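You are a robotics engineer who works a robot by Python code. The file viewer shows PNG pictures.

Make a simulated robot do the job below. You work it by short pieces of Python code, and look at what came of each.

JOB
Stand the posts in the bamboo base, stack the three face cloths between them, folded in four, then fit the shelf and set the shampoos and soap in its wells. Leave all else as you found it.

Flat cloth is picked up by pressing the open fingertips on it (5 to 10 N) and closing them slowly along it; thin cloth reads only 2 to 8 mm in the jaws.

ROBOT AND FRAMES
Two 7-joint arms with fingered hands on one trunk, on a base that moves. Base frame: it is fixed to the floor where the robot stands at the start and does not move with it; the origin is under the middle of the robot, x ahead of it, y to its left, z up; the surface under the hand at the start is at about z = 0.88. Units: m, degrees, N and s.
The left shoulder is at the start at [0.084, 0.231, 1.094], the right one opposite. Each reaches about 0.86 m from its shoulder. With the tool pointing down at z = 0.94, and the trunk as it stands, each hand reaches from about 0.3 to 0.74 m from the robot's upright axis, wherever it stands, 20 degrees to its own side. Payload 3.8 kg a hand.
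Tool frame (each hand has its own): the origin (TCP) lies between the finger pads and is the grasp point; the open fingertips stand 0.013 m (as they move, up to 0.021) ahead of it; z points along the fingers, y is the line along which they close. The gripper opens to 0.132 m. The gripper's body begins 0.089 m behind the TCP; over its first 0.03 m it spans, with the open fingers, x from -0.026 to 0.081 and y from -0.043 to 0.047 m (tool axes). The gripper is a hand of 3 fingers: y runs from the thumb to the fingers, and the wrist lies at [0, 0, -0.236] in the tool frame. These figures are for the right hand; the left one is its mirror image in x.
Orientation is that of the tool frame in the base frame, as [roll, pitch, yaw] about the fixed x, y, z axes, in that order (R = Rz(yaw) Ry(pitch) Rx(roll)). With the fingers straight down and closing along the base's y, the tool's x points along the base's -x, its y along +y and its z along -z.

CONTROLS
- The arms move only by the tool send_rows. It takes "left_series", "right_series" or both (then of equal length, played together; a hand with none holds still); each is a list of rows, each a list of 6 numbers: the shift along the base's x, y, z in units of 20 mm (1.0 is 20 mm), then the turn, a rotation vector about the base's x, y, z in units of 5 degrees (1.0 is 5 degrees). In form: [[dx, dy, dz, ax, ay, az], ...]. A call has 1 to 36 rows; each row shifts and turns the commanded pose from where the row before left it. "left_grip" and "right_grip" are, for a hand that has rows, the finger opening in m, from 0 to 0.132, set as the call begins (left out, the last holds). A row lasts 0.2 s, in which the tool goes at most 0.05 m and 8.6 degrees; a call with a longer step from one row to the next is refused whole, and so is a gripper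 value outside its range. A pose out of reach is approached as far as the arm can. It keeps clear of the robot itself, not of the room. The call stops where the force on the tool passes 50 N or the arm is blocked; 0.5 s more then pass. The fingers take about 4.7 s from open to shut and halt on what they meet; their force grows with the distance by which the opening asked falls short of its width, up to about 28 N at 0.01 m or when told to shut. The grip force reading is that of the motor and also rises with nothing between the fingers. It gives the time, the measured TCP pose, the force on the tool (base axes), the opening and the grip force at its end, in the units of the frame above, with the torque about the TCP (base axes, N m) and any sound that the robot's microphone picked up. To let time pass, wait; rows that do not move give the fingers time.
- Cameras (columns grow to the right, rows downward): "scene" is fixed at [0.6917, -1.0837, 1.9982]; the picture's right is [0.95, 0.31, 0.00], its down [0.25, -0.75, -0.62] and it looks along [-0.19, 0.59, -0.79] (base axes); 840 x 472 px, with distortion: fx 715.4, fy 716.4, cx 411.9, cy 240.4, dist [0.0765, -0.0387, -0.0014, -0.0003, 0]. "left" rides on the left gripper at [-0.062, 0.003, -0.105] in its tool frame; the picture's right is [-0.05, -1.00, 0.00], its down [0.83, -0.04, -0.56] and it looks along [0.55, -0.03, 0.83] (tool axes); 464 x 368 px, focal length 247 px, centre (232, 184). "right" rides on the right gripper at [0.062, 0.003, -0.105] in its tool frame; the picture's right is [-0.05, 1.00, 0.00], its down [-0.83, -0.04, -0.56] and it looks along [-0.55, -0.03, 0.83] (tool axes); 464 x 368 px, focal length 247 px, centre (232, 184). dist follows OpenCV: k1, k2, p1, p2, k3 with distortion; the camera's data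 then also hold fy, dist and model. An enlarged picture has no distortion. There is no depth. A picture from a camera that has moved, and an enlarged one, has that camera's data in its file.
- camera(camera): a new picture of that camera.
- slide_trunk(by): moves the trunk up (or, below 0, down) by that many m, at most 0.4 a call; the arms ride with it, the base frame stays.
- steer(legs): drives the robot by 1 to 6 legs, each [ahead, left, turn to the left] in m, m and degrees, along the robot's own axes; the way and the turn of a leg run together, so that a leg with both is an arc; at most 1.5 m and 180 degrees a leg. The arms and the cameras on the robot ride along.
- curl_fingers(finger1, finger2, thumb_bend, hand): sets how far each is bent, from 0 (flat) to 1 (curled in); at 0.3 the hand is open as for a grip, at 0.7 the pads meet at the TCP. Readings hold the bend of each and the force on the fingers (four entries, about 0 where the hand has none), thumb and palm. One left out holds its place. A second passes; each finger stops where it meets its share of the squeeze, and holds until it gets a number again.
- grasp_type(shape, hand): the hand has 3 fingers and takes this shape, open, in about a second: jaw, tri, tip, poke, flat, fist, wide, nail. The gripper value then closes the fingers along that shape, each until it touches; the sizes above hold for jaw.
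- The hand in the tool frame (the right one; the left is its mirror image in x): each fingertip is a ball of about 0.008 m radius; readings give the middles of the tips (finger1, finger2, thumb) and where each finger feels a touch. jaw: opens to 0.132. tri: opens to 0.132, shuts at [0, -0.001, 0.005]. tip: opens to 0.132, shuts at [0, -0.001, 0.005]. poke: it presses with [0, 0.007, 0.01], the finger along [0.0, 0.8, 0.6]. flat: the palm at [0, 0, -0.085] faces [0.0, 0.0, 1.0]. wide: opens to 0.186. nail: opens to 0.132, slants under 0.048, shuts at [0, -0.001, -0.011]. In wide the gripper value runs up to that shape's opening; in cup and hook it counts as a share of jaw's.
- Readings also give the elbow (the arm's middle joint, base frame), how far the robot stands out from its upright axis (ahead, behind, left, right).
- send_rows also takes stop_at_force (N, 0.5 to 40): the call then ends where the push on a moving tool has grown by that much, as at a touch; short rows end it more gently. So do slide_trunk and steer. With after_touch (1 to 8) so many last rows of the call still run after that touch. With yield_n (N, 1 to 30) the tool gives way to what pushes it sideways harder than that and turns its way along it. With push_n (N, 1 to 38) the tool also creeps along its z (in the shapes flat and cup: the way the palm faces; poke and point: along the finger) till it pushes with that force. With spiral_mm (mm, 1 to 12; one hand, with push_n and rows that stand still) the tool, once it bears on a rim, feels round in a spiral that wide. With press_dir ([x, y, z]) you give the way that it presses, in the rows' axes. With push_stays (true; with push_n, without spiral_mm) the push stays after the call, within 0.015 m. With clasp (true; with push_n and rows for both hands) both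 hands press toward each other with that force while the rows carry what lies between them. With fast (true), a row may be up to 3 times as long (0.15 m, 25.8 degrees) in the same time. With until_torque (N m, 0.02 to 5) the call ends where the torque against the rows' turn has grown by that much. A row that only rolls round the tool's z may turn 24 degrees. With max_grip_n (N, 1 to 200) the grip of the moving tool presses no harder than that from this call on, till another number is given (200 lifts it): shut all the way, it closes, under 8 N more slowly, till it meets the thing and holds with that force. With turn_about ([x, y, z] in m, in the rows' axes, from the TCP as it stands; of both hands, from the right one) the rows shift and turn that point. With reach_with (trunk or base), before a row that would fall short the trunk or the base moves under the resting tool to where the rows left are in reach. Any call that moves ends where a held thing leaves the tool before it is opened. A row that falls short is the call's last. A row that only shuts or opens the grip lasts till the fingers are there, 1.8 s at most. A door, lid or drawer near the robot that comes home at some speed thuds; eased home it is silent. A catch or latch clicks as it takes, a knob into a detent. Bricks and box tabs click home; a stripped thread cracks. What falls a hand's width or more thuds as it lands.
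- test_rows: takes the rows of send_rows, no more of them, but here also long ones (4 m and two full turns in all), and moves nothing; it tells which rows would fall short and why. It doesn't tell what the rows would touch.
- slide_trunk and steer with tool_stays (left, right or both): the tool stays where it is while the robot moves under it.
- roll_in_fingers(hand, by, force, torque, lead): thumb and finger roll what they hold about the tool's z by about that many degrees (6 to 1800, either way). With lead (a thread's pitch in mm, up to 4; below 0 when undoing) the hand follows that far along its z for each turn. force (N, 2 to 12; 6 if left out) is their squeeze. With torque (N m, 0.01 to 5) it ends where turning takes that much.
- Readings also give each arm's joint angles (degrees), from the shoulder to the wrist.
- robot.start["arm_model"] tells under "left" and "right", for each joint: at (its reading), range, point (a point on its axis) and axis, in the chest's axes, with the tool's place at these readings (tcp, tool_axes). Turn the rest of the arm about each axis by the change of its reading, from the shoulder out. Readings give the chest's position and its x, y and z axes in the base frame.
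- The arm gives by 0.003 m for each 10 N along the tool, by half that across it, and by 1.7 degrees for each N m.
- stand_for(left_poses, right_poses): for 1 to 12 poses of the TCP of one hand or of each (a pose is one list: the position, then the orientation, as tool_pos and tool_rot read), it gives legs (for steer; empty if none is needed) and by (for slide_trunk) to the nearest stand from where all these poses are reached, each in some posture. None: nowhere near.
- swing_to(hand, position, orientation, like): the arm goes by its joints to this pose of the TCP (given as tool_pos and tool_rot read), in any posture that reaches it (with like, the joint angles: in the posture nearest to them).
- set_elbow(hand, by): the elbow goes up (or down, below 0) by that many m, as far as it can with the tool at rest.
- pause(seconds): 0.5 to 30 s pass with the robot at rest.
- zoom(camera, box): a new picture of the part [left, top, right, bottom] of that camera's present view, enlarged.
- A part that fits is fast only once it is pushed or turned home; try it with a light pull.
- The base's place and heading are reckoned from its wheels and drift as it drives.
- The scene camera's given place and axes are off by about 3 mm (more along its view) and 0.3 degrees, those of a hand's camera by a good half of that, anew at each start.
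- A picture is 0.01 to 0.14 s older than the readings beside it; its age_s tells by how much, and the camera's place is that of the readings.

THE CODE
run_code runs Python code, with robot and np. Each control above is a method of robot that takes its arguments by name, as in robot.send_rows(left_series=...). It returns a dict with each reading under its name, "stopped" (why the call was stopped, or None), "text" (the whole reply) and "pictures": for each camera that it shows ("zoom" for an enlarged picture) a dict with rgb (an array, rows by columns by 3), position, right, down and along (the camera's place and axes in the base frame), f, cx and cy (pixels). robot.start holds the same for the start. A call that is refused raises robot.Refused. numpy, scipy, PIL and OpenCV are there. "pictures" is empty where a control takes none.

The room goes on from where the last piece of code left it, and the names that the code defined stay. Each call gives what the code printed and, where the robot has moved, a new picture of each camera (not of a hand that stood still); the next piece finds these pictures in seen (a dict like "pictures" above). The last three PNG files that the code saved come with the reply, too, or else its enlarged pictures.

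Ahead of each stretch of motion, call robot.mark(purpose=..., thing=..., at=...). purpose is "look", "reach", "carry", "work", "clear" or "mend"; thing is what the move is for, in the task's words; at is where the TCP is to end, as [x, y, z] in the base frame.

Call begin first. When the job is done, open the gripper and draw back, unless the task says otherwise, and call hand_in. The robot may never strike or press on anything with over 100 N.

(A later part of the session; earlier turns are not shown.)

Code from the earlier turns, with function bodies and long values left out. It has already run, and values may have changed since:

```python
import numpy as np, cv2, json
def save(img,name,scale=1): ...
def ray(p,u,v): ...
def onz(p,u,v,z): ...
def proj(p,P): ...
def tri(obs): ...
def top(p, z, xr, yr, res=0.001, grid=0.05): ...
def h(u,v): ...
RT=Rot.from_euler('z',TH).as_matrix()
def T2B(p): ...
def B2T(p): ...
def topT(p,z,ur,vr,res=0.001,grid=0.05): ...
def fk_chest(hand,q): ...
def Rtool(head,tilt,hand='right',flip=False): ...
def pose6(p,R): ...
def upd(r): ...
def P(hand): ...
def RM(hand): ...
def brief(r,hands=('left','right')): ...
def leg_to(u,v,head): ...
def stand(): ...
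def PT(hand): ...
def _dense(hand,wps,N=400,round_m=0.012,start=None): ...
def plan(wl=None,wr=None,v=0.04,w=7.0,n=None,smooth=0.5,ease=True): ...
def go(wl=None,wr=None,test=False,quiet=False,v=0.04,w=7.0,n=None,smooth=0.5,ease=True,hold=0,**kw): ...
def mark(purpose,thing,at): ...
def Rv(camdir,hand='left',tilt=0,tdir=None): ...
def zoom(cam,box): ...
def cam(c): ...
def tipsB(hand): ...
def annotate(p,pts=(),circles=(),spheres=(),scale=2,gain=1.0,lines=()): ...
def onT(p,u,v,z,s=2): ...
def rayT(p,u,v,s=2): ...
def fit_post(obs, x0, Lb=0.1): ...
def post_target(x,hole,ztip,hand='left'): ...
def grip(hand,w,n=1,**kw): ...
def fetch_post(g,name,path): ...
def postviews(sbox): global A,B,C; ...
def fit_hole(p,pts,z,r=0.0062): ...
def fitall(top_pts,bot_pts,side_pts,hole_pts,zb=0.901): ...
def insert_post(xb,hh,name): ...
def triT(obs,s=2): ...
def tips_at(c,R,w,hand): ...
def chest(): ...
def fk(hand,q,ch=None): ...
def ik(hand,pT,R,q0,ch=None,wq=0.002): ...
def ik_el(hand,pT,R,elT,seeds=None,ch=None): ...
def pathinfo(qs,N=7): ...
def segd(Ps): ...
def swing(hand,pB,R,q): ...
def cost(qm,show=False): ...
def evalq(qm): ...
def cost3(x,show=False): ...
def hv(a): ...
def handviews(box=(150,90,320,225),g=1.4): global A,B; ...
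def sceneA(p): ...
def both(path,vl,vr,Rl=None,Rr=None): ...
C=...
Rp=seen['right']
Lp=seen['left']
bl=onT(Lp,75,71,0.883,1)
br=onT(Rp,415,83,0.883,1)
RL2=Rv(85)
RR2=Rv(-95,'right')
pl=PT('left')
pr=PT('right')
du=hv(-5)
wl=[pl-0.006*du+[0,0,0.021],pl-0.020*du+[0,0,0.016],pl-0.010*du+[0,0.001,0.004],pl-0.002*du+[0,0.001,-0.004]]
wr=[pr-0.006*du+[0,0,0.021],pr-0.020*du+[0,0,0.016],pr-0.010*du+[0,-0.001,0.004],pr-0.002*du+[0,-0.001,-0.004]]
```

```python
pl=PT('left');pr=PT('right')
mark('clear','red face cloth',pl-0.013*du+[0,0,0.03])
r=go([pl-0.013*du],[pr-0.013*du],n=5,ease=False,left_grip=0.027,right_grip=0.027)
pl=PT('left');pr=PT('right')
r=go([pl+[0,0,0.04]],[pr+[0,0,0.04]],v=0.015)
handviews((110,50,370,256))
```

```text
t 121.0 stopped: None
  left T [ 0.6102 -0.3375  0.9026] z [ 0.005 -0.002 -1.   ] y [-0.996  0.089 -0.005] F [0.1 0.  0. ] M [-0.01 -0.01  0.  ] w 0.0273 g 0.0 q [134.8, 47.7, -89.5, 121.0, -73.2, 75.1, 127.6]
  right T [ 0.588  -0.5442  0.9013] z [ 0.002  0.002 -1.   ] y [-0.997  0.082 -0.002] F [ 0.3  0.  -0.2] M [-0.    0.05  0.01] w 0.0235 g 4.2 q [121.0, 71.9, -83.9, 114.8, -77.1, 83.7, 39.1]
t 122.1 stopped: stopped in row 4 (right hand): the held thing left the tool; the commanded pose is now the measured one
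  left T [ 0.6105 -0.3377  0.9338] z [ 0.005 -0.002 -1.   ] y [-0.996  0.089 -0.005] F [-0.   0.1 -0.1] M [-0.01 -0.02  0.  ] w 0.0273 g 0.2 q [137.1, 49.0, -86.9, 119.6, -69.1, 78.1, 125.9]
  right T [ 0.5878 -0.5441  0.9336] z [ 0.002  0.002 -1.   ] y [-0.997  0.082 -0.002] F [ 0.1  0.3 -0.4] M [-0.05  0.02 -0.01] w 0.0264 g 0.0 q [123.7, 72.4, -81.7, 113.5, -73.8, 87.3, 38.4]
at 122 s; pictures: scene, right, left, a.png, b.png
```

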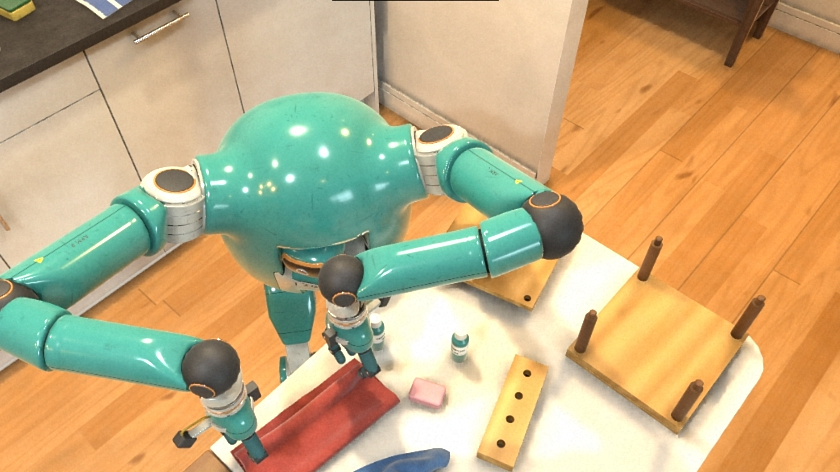

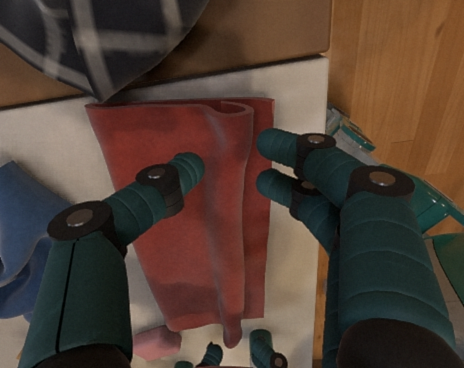

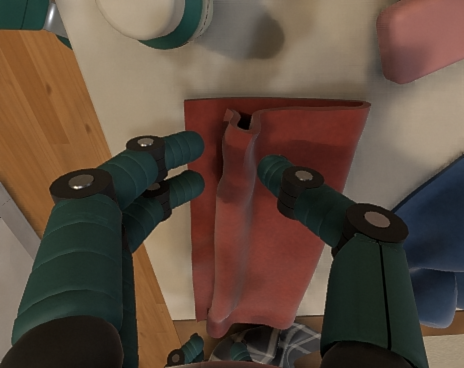

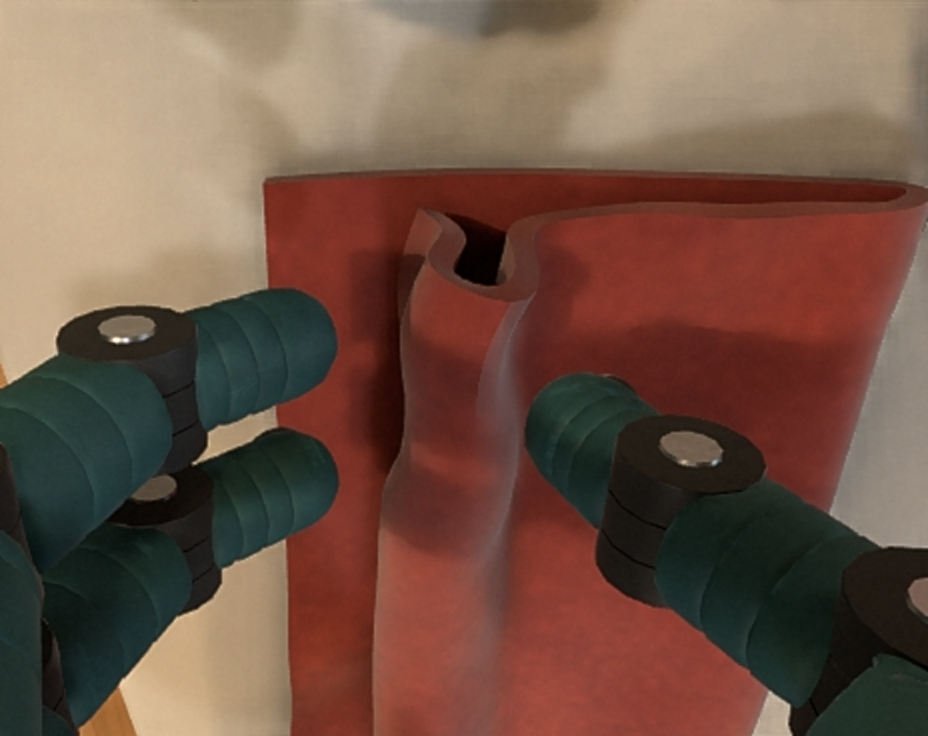

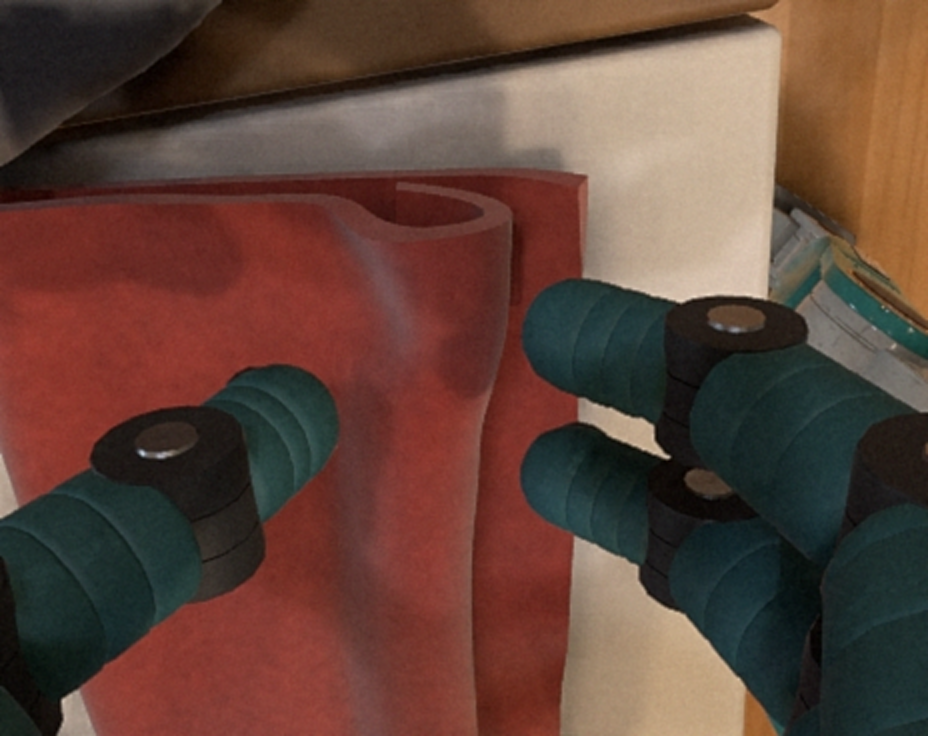

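```python
A=zoom('left',(170,190,290,350));B=zoom('right',(180,190,300,360));C=zoom('scene',[215,345,415,472])
save(annotate(A,gain=1.6),'a.png');save(annotate(B,gain=1.6),'b.png');save(annotate(C,scale=1.3),'c.png')
```

```text
at 122 s; pictures: a.png, b.png, c.png
```

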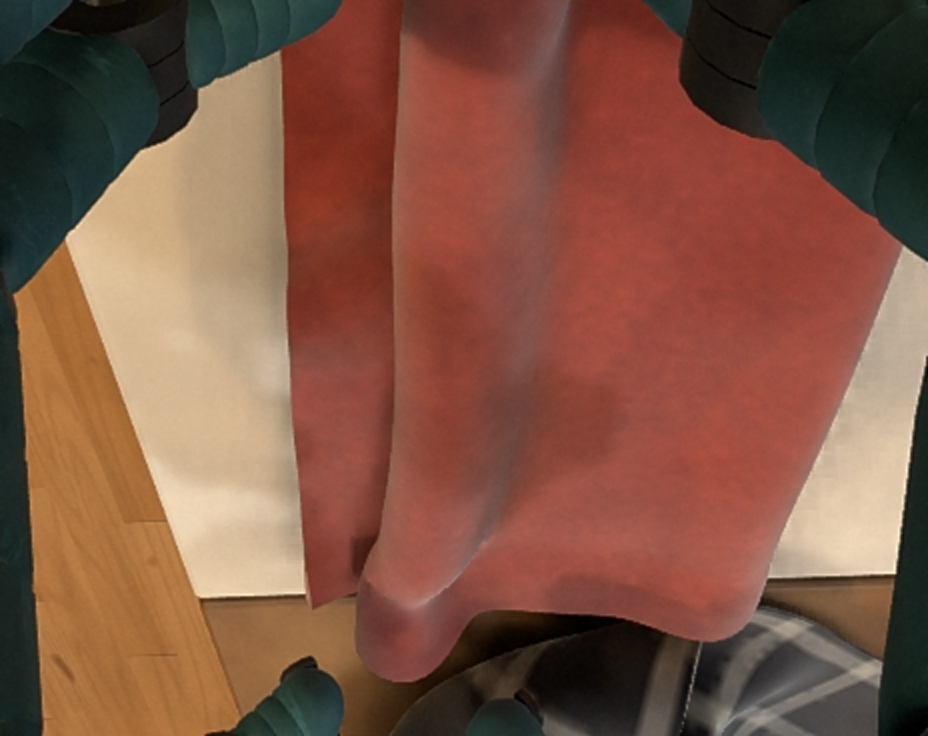

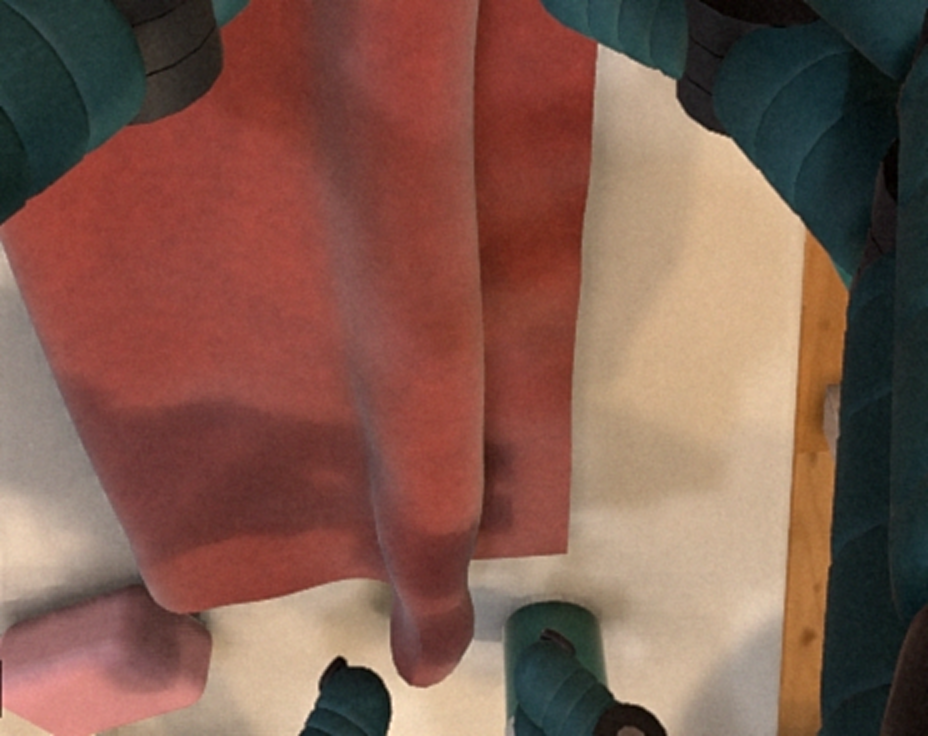

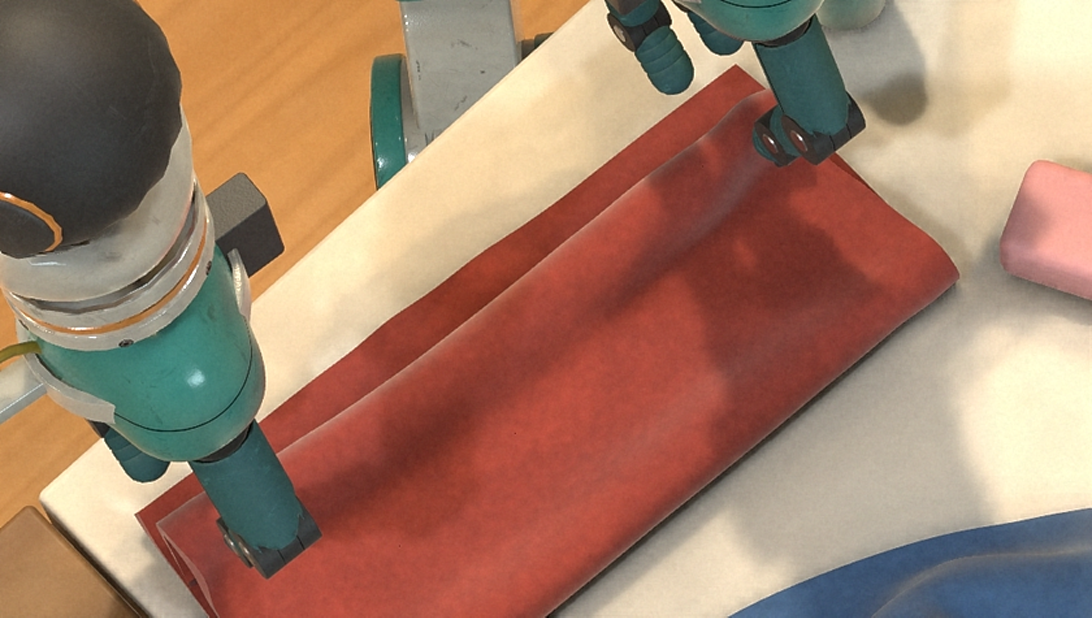

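```python
Lp=cam('left');Rp=cam('right')
for z in(0.895,0.902): print(z,'L',onT(Lp,222,160,z,1),onT(Lp,256,160,z,1),'R',onT(Rp,207,160,z,1),onT(Rp,249,160,z,1))
print('lower corners',onT(Lp,184,100,0.883,1),onT(Rp,274,99,0.883,1),'fold',onT(Lp,371,104,0.886,1),onT(Rp,85,106,0.886,1))
print('roll top',triT([(Lp,243,133,),(B,432,686)],s=1) if False else tri([(Lp,244,132),(B,(432+.5)/2-.5,(686+.5)/2-.5)])[0]@RT,tri([(Rp,228,117),(A,205,340.5)])[0]@RT)
print(PT('left'),PT('right'))
```

```text
0.895 L [ 0.6038 -0.354   0.895 ] [ 0.6262 -0.3548  0.895 ] R [ 0.6061 -0.5312  0.895 ] [ 0.5787 -0.5275  0.895 ]
0.902 L [ 0.6043 -0.3502  0.902 ] [ 0.6255 -0.3511  0.902 ] R [ 0.6048 -0.5348  0.902 ] [ 0.5787 -0.5314  0.902 ]
lower corners [ 0.5821 -0.3177  0.883 ] [ 0.5593 -0.5614  0.883 ] fold [ 0.6969 -0.3236  0.886 ] [ 0.6751 -0.5734  0.886 ]
roll top [ 0.617  -0.3245  0.9211] [ 0.5877 -0.5627  0.9094]
[ 0.6105 -0.3377  0.9338] [ 0.5878 -0.5441  0.9336]
at 122 s; pictures: none, as the robot has not moved
```

```python
mark('mend','red face cloth',[0.615,-0.338,0.906])
r=go([[0.614,-0.338,0.925],[0.615,-0.338,0.906]],[[0.591,-0.545,0.922],[0.592,-0.545,0.901]],v=0.01,left_grip=0.032,right_grip=0.037,quiet=True)
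r=upd(robot.send_rows(left_series=[[0]*6],right_series=[[0]*6],left_grip=0.0,right_grip=0.0));brief(r);print(r['left_fingertips'],r['right_fingertips'])
handviews((110,50,370,256))
```

```text
t 126.2 stopped: None
  left T [ 0.6146 -0.3381  0.9059] z [ 0.003 -0.    -1.   ] y [-0.996  0.089 -0.003] F [-0.1 -0.1  0.1] M [ 0.02 -0.01  0.  ] w 0.0 g 27.8 q [134.4, 48.3, -88.9, 120.4, -73.0, 75.9, 126.6]
  right T [ 0.5918 -0.5453  0.9012] z [ 0.002  0.002 -1.   ] y [-0.997  0.082 -0.002] F [0.6 0.6 1.3] M [-0.02  0.01  0.  ] w 0.0 g 28.6 q [120.2, 71.3, -82.9, 113.9, -77.4, 84.2, 38.8]
[[-0.0118, 0.0056, 0.0058], [0.0117, 0.0059, 0.0055], [0.0003, -0.0111, 0.0052]] [[0.0124, 0.0044, 0.0059], [-0.0114, 0.0061, 0.006], [-0.0002, -0.0105, 0.0049]]
at 126 s; pictures: scene, right, left, a.png, b.png
```

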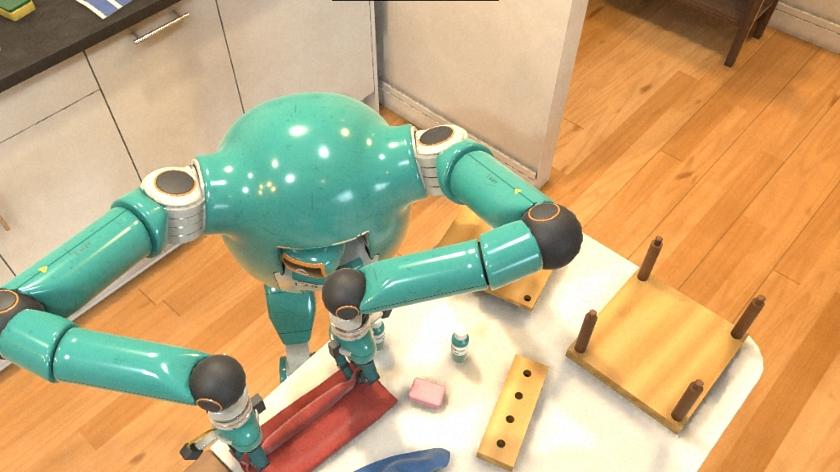

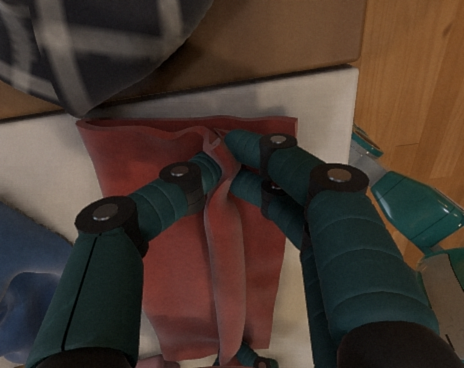

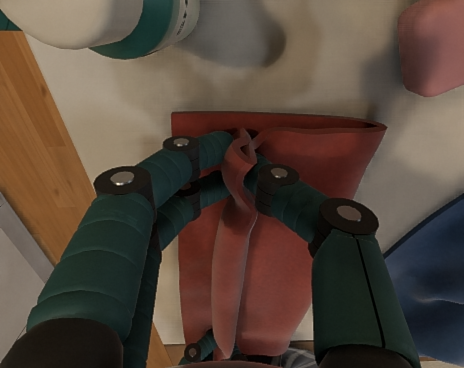

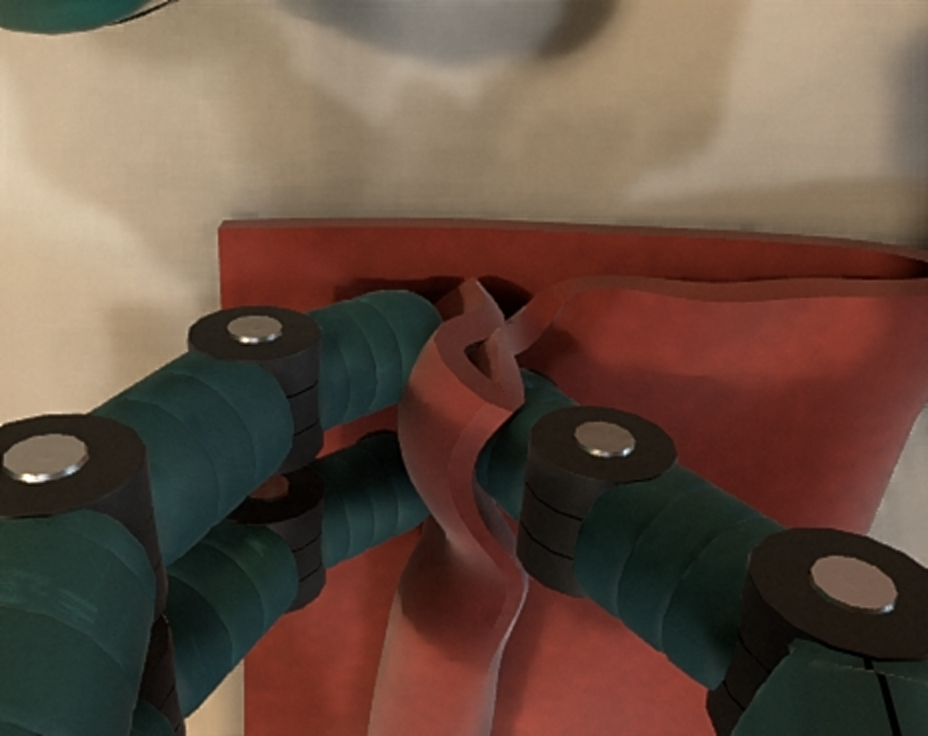

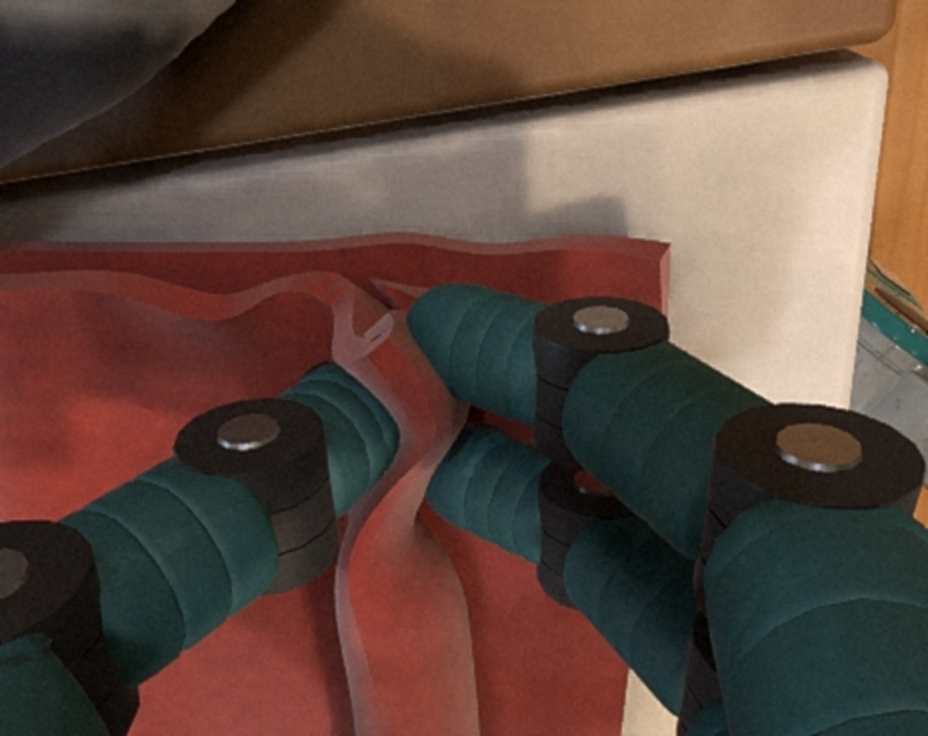

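```python
bl=np.array([0.582,-0.3377,0]);br=np.array([0.5593,-0.5445,0])
RLt=Rv(85,'left',22,175);RRt=Rv(-95,'right',22,175)
def fp(s,z,Rl,Rr): return (bl+s*du+[0,-s*du[1]*0.6,z],Rl),(br+s*du+[0,-s*du[1]*0.3,z],Rr)
W=[fp(0.05,0.925,RL2,RR2),fp(0.09,0.95,RLt,RRt),fp(0.115,0.955,RLt,RRt)]
wl=[w[0] for w in W];wr=[w[1] for w in W]
t=go(wl,wr,test=True,v=0.018)
if 'every row is in reach' in t['text']:
    r=go(wl,wr,v=0.018)
    handviews((110,50,370,256))
```

```text
9 rows; every row is in reach
left fingertips at the last pose, as now bent (base frame): [[0.494, -0.583, 0.952], [0.483, -0.604, 0.952], [0.503, -0.601, 0.946]]
right fingertips at the last pose, as now bent (base frame): [[0.38, -0.792, 0.953], [0.39, -0.77, 0.951], [0.397, -0.788, 0.947]]
t 130.7 stopped: None
  left T [ 0.6965 -0.3422  0.9551] z [-0.376  0.033 -0.926] y [-0.922  0.085  0.378] F [ 0.5 -0.6 -0.3] M [ 0.04  0.08 -0.02] w 0.0 g 27.9 q [124.9, 56.9, -82.0, 96.2, -52.7, 86.9, 94.4]
  right T [ 0.6767 -0.5545  0.9551] z [-0.364  0.022 -0.931] y [-0.927  0.089  0.365] F [-0.2  0.5 -0.2] M [-0.02 -0.04 -0.03] w 0.0 g 27.8 q [130.4, 42.8, -94.0, 64.1, -62.3, 107.3, 18.8]
at 131 s; pictures: scene, right, left, a.png, b.png
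```

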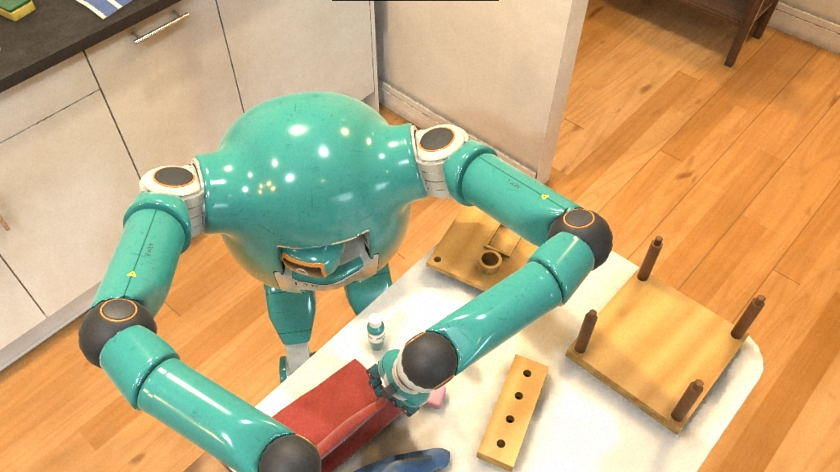

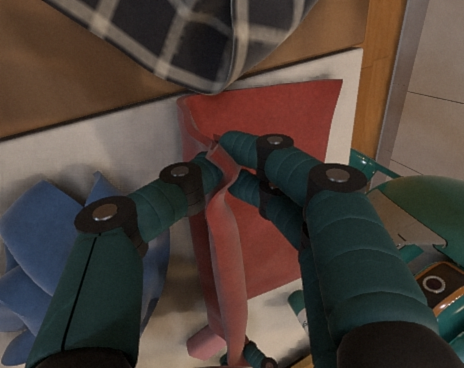

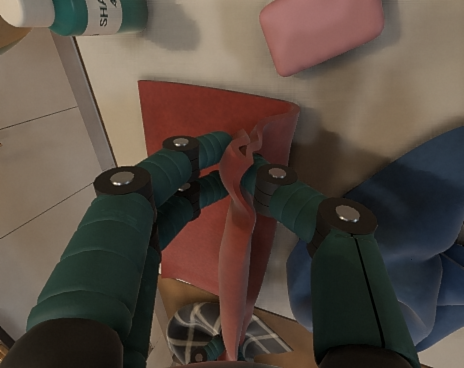

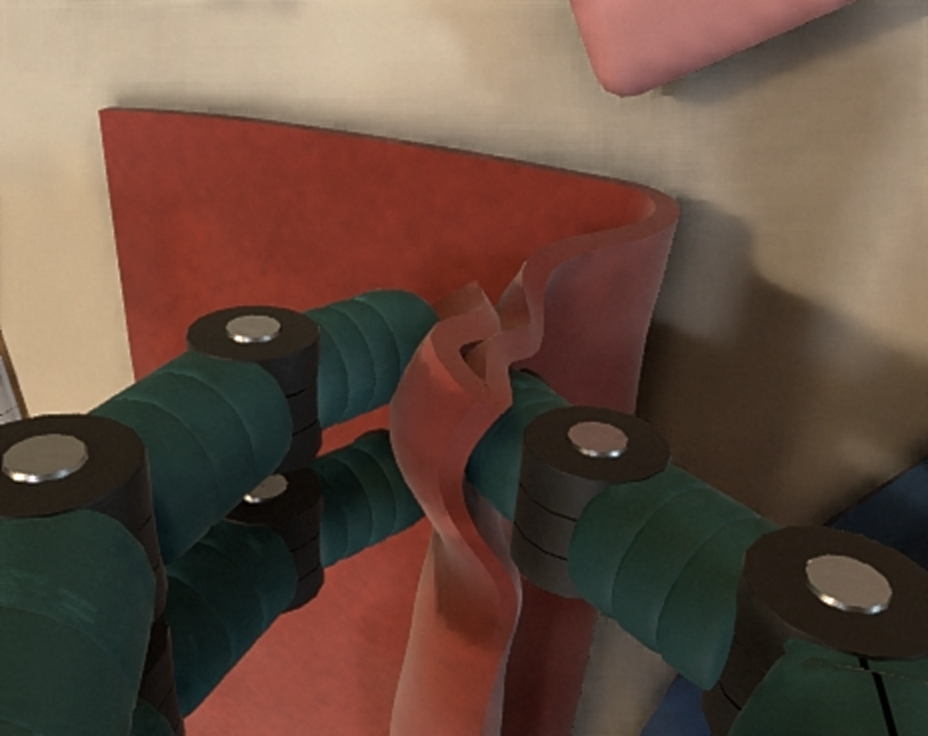

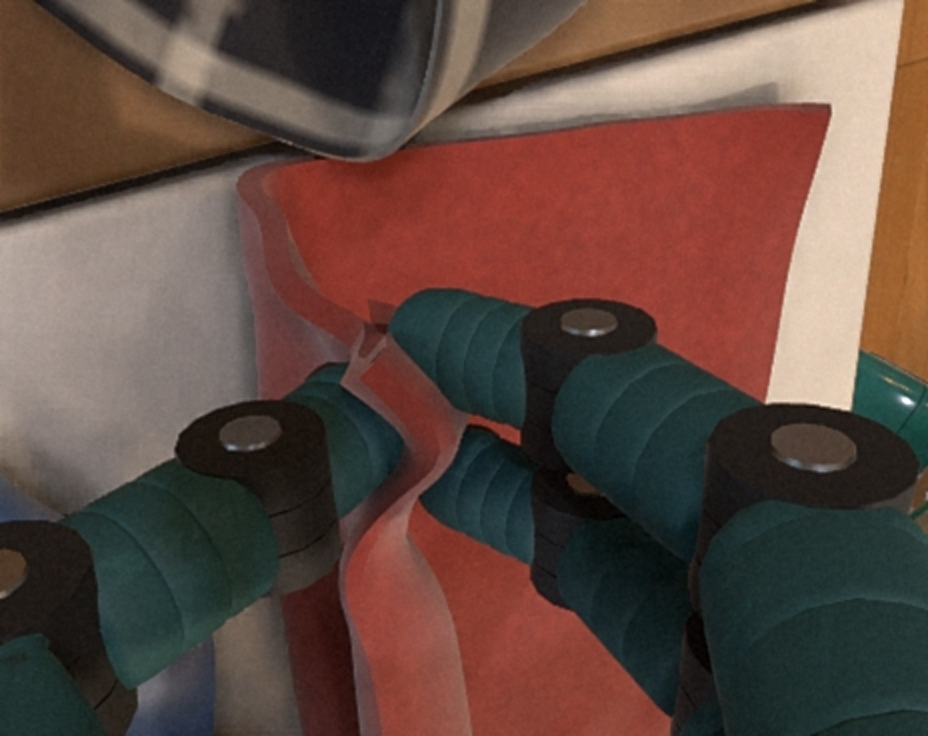

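```python
A=zoom('left',(205,110,295,182));B=zoom('right',(175,110,265,182));C=zoom('scene',[290,370,420,472])
save(annotate(A,gain=1.7),'a.png');save(annotate(B,gain=1.7),'b.png');save(annotate(C,scale=1),'c.png')
```

```text
at 135 s; pictures: a.png, b.png, c.png
```

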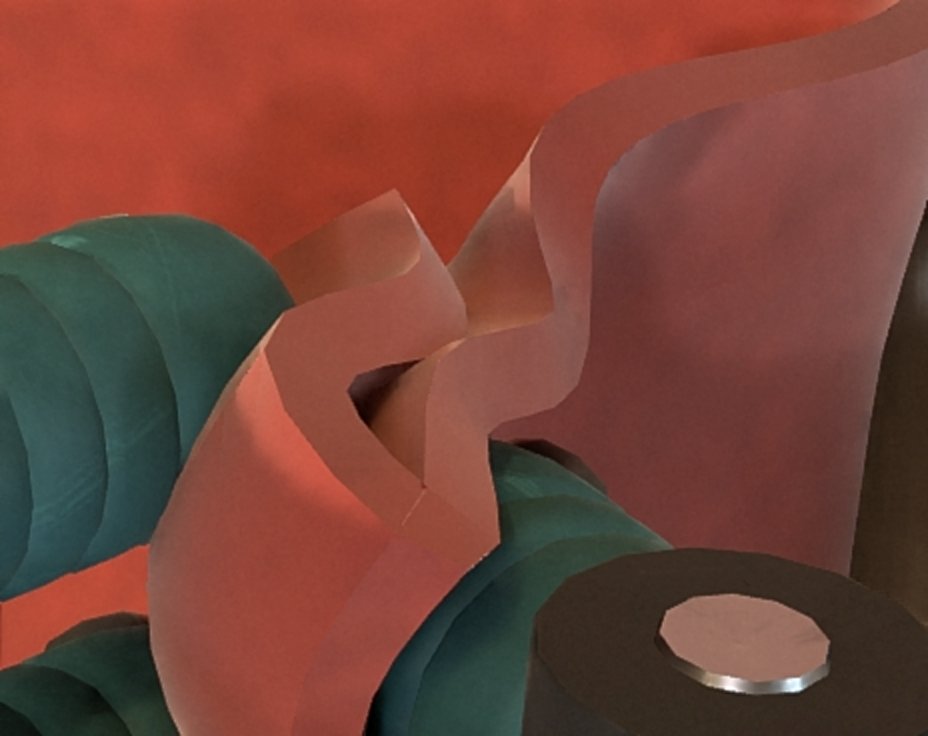

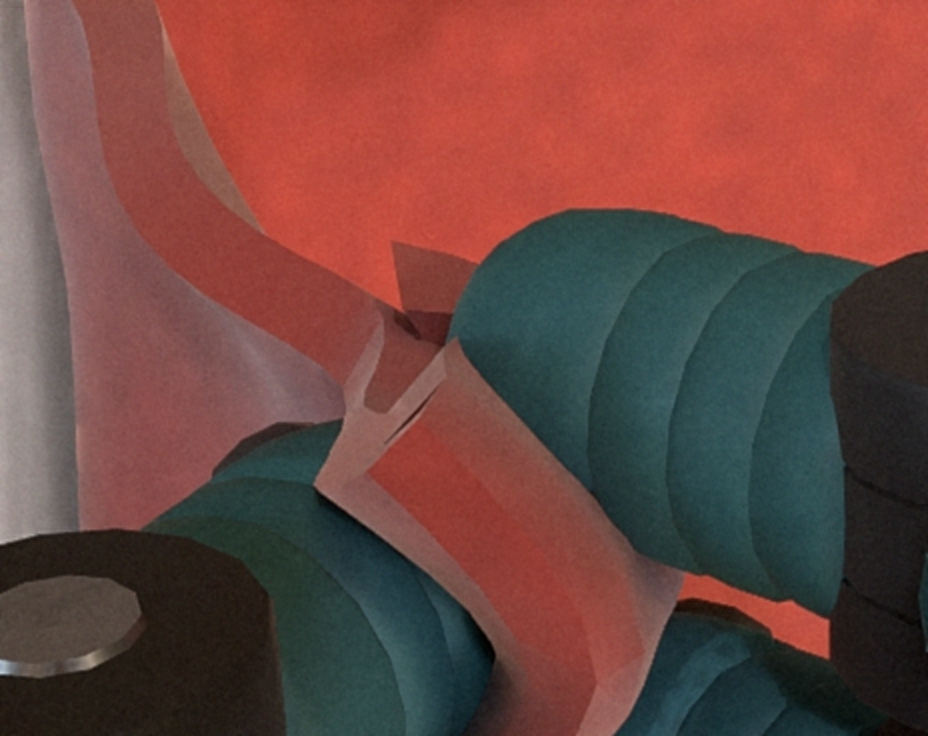

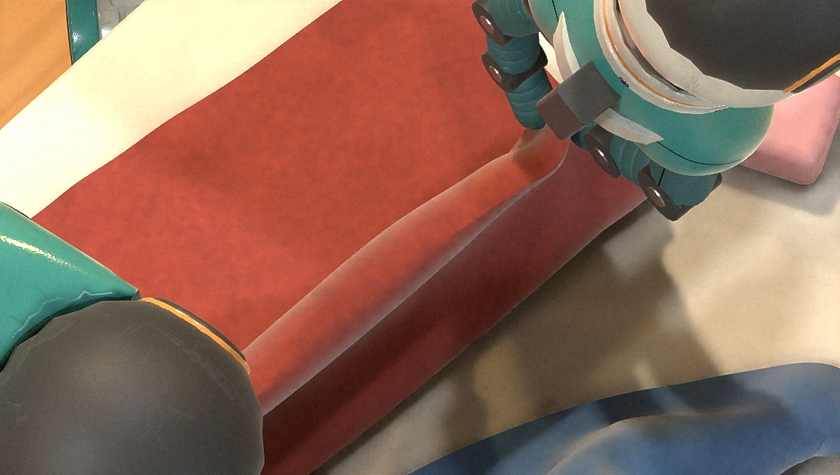

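```python
RLh=Rv(85,'left',10,175);RRh=Rv(-95,'right',10,175)
W=[fp(0.075,0.945,RLt,RRt),fp(0.043,0.922,RLt,RRt),fp(0.043,0.911,RLt,RRt),fp(0.054,0.904,RLh,RRh),fp(0.062,0.902,RL2,RR2)]
wl=[w[0] for w in W];wr=[w[1] for w in W]
mark('work','red face cloth',wl[-1][0])
r=go(wl,wr,v=0.012,w=5,smooth=0.2)
handviews((130,70,350,245))
```

```text
t 138.3 stopped: None
  left T [ 0.6443 -0.3396  0.9023] z [ 0.002 -0.    -1.   ] y [-0.996  0.084 -0.002] F [-0.5 -0.4  1.1] M [ 0.    0.02 -0.01] w 0.0 g 27.8 q [133.5, 51.0, -90.4, 117.8, -73.2, 76.0, 121.2]
  right T [ 0.6209 -0.5489  0.903 ] z [-0.003  0.    -1.   ] y [-0.996  0.085  0.003] F [-0.2  0.8  0.7] M [-0.03  0.04 -0.01] w 0.0 g 27.6 q [127.5, 67.0, -92.3, 106.8, -74.0, 80.4, 35.4]
at 138 s; pictures: scene, right, left, a.png, b.png
```

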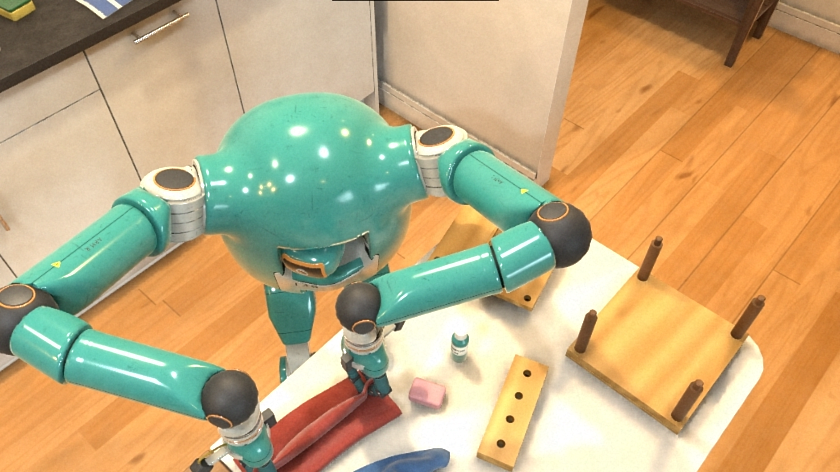

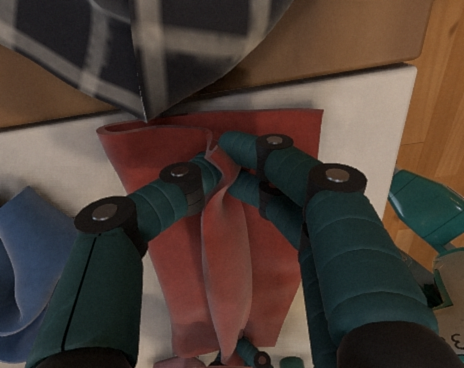

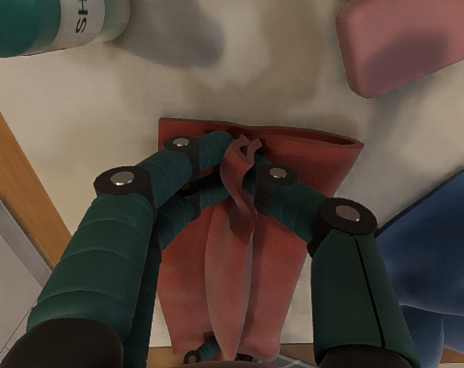

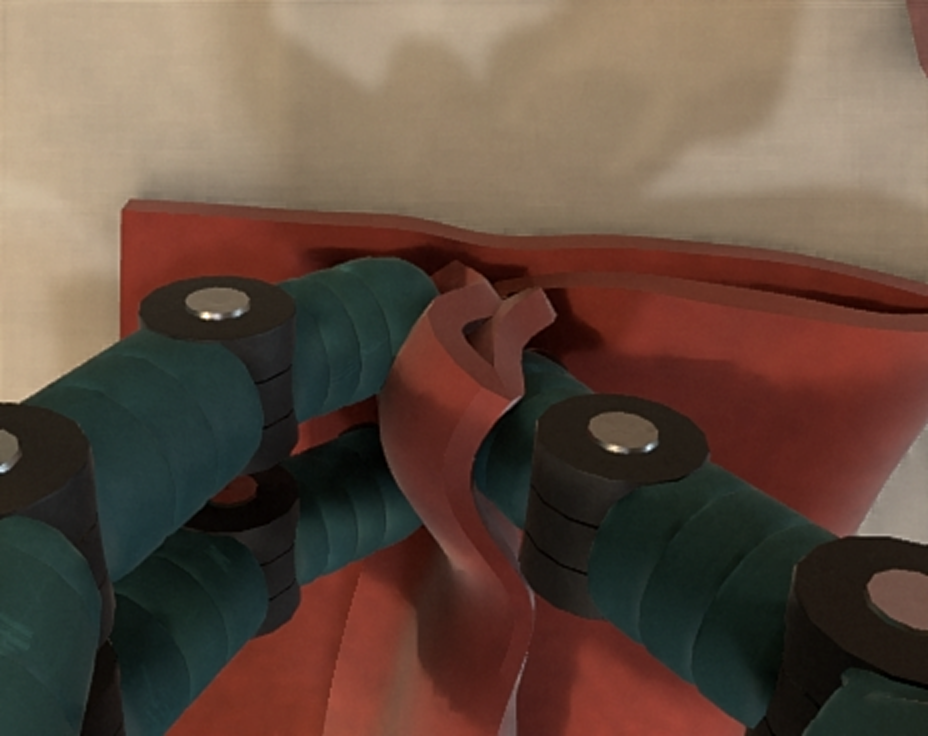

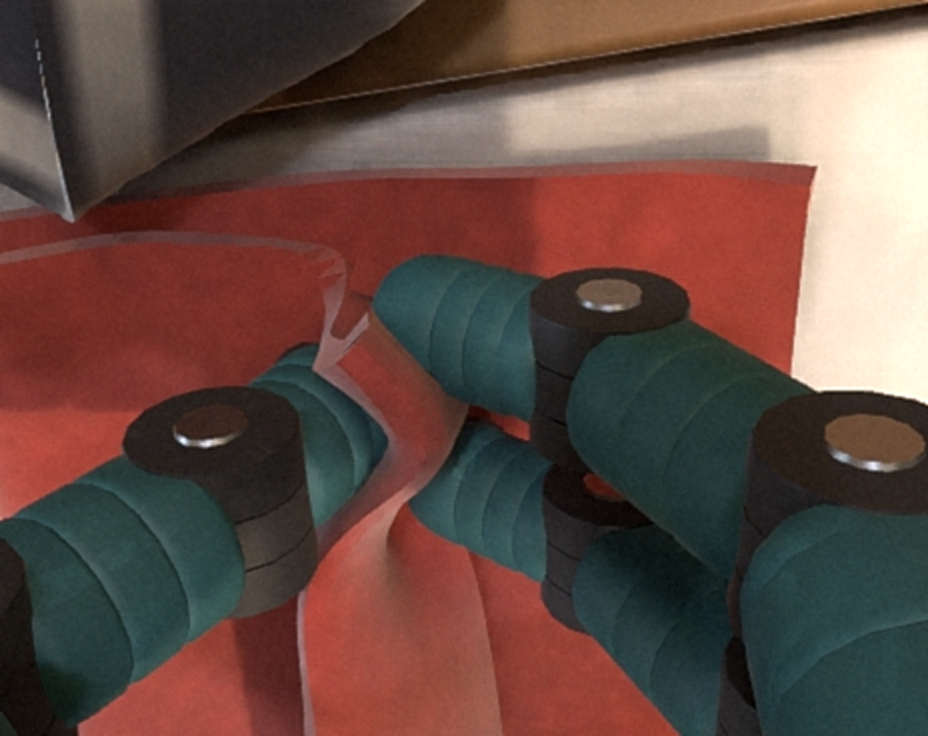

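```python
r=upd(robot.send_rows(left_series=[[0]*6]*2,right_series=[[0]*6]*2,push_n=4));brief(r)
pl=PT('left');pr=PT('right')
r=go([pl-0.016*du],[pr-0.016*du],n=7,ease=False,left_grip=0.04,right_grip=0.04,push_n=4,hold=2)
print(r['left_fingertips'],r['right_fingertips'])
handviews((130,70,350,245))
```

```text
t 143.0 stopped: None
  left T [ 0.6442 -0.3395  0.9009] z [ 0.002 -0.002 -1.   ] y [-0.996  0.084 -0.002] F [-0.2 -0.2  2.8] M [ 0.    0.   -0.01] w 0.0 g 28.5 q [133.3, 50.9, -90.5, 117.8, -73.4, 75.9, 121.3]
  right T [ 0.6202 -0.5485  0.9012] z [-0.005  0.    -1.   ] y [-0.996  0.087  0.005] F [0.1 0.9 1.6] M [-0.04  0.   -0.02] w 0.0 g 27.3 q [127.3, 67.0, -92.3, 107.1, -74.2, 80.2, 35.6]
t 145.2 stopped: None
  left T [ 0.6281 -0.3383  0.8978] z [ 0.007 -0.002 -1.   ] y [-0.996  0.085 -0.007] F [ 1.1 -0.2  4.3] M [-0.03 -0.18 -0.01] w 0.04 g 0.1 q [133.7, 49.3, -90.3, 119.7, -74.0, 75.3, 124.8]
  right T [ 0.605  -0.5472  0.8963] z [-0.002  0.    -1.   ] y [-0.996  0.085  0.002] F [-0.2  0.2  5.1] M [-0.08 -0.01 -0.02] w 0.0177 g 1.0 q [126.8, 69.3, -92.3, 110.8, -75.1, 79.5, 37.0]
[[-0.0123, 0.0273, 0.005], [0.0114, 0.0292, 0.0045], [0.0001, -0.0282, 0.0038]] [[0.0118, 0.0153, 0.0055], [-0.0116, 0.0139, 0.004], [0.0003, -0.0129, 0.002]]
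at 145 s; pictures: scene, right, left, a.png, b.png
```

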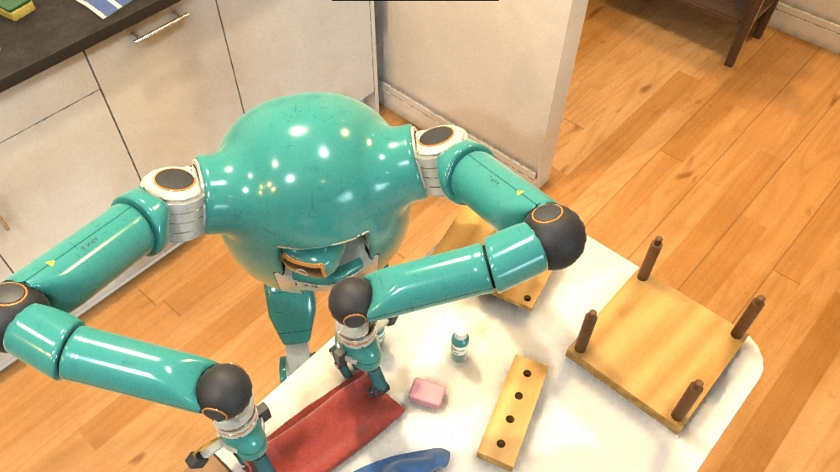

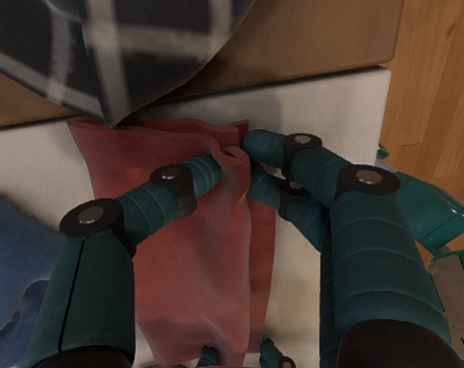

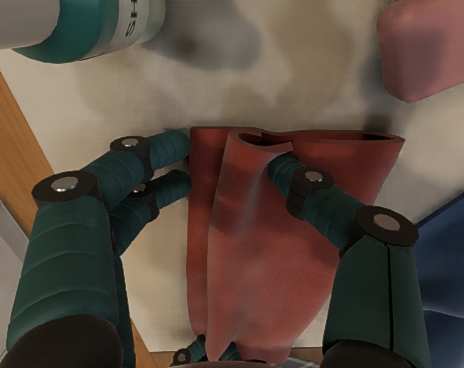

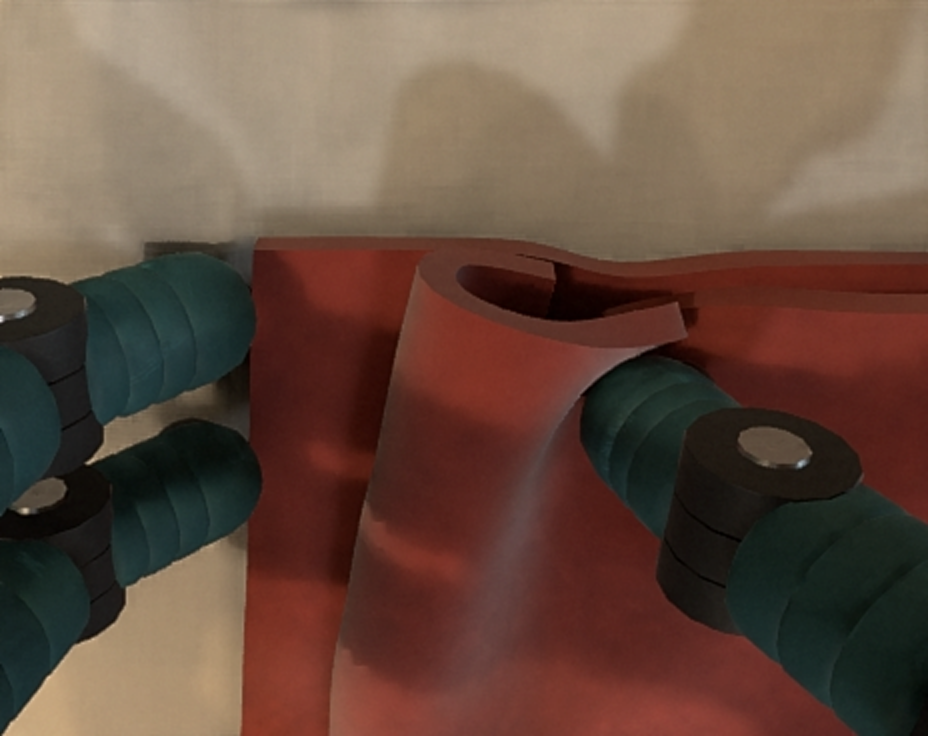

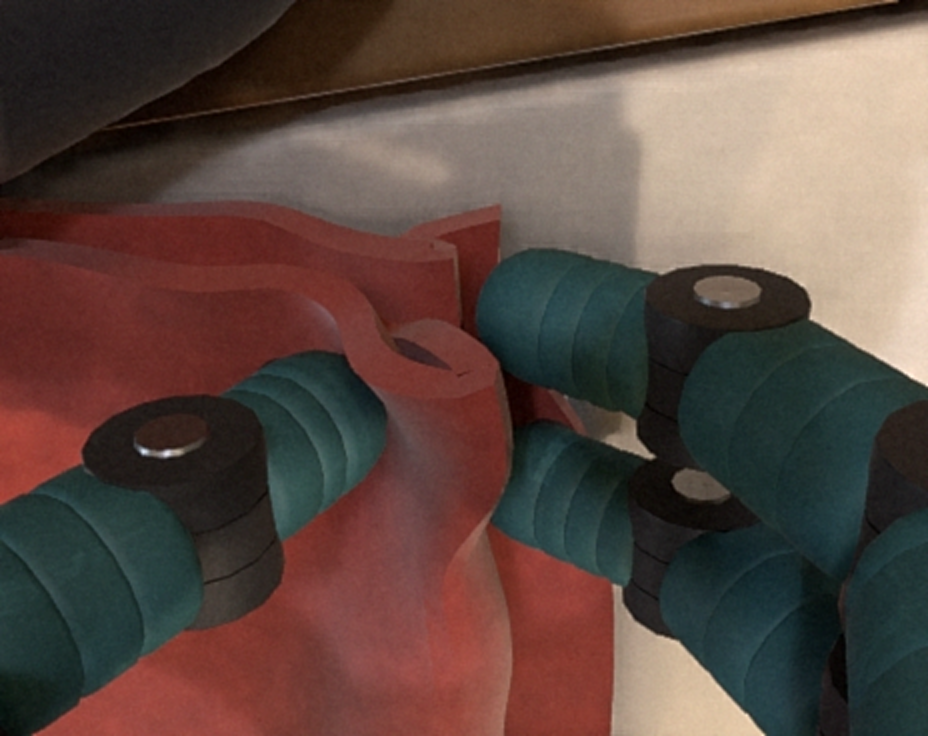

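```python
pl=PT('left');pr=PT('right')
mark('mend','red face cloth',pl+[0,0,0.03])
r=go([pl+[0,0,0.012],pl+[0.004,0,0.034]],[pr+[0,0,0.012],pr+[0,0,0.034]],v=0.012,left_grip=0.04,right_grip=0.04)
handviews((130,70,350,245))
```

```text
t 146.7 stopped: None
  left T [ 0.632  -0.3381  0.9305] z [ 0.002 -0.    -1.   ] y [-0.996  0.084 -0.002] F [-0.   0.1 -0.3] M [-0.01 -0.02 -0.01] w 0.0409 g 0.1 q [136.0, 51.0, -87.6, 118.0, -69.6, 78.6, 122.3]
  right T [ 0.6045 -0.5474  0.9282] z [-0.005  0.    -1.   ] y [-0.996  0.085  0.005] F [ 0.1  0.3 -0.2] M [-0.05  0.02  0.  ] w 0.0403 g 0.1 q [129.4, 70.0, -90.3, 109.6, -72.0, 83.4, 36.0]
at 147 s; pictures: scene, right, left, a.png, b.png
```

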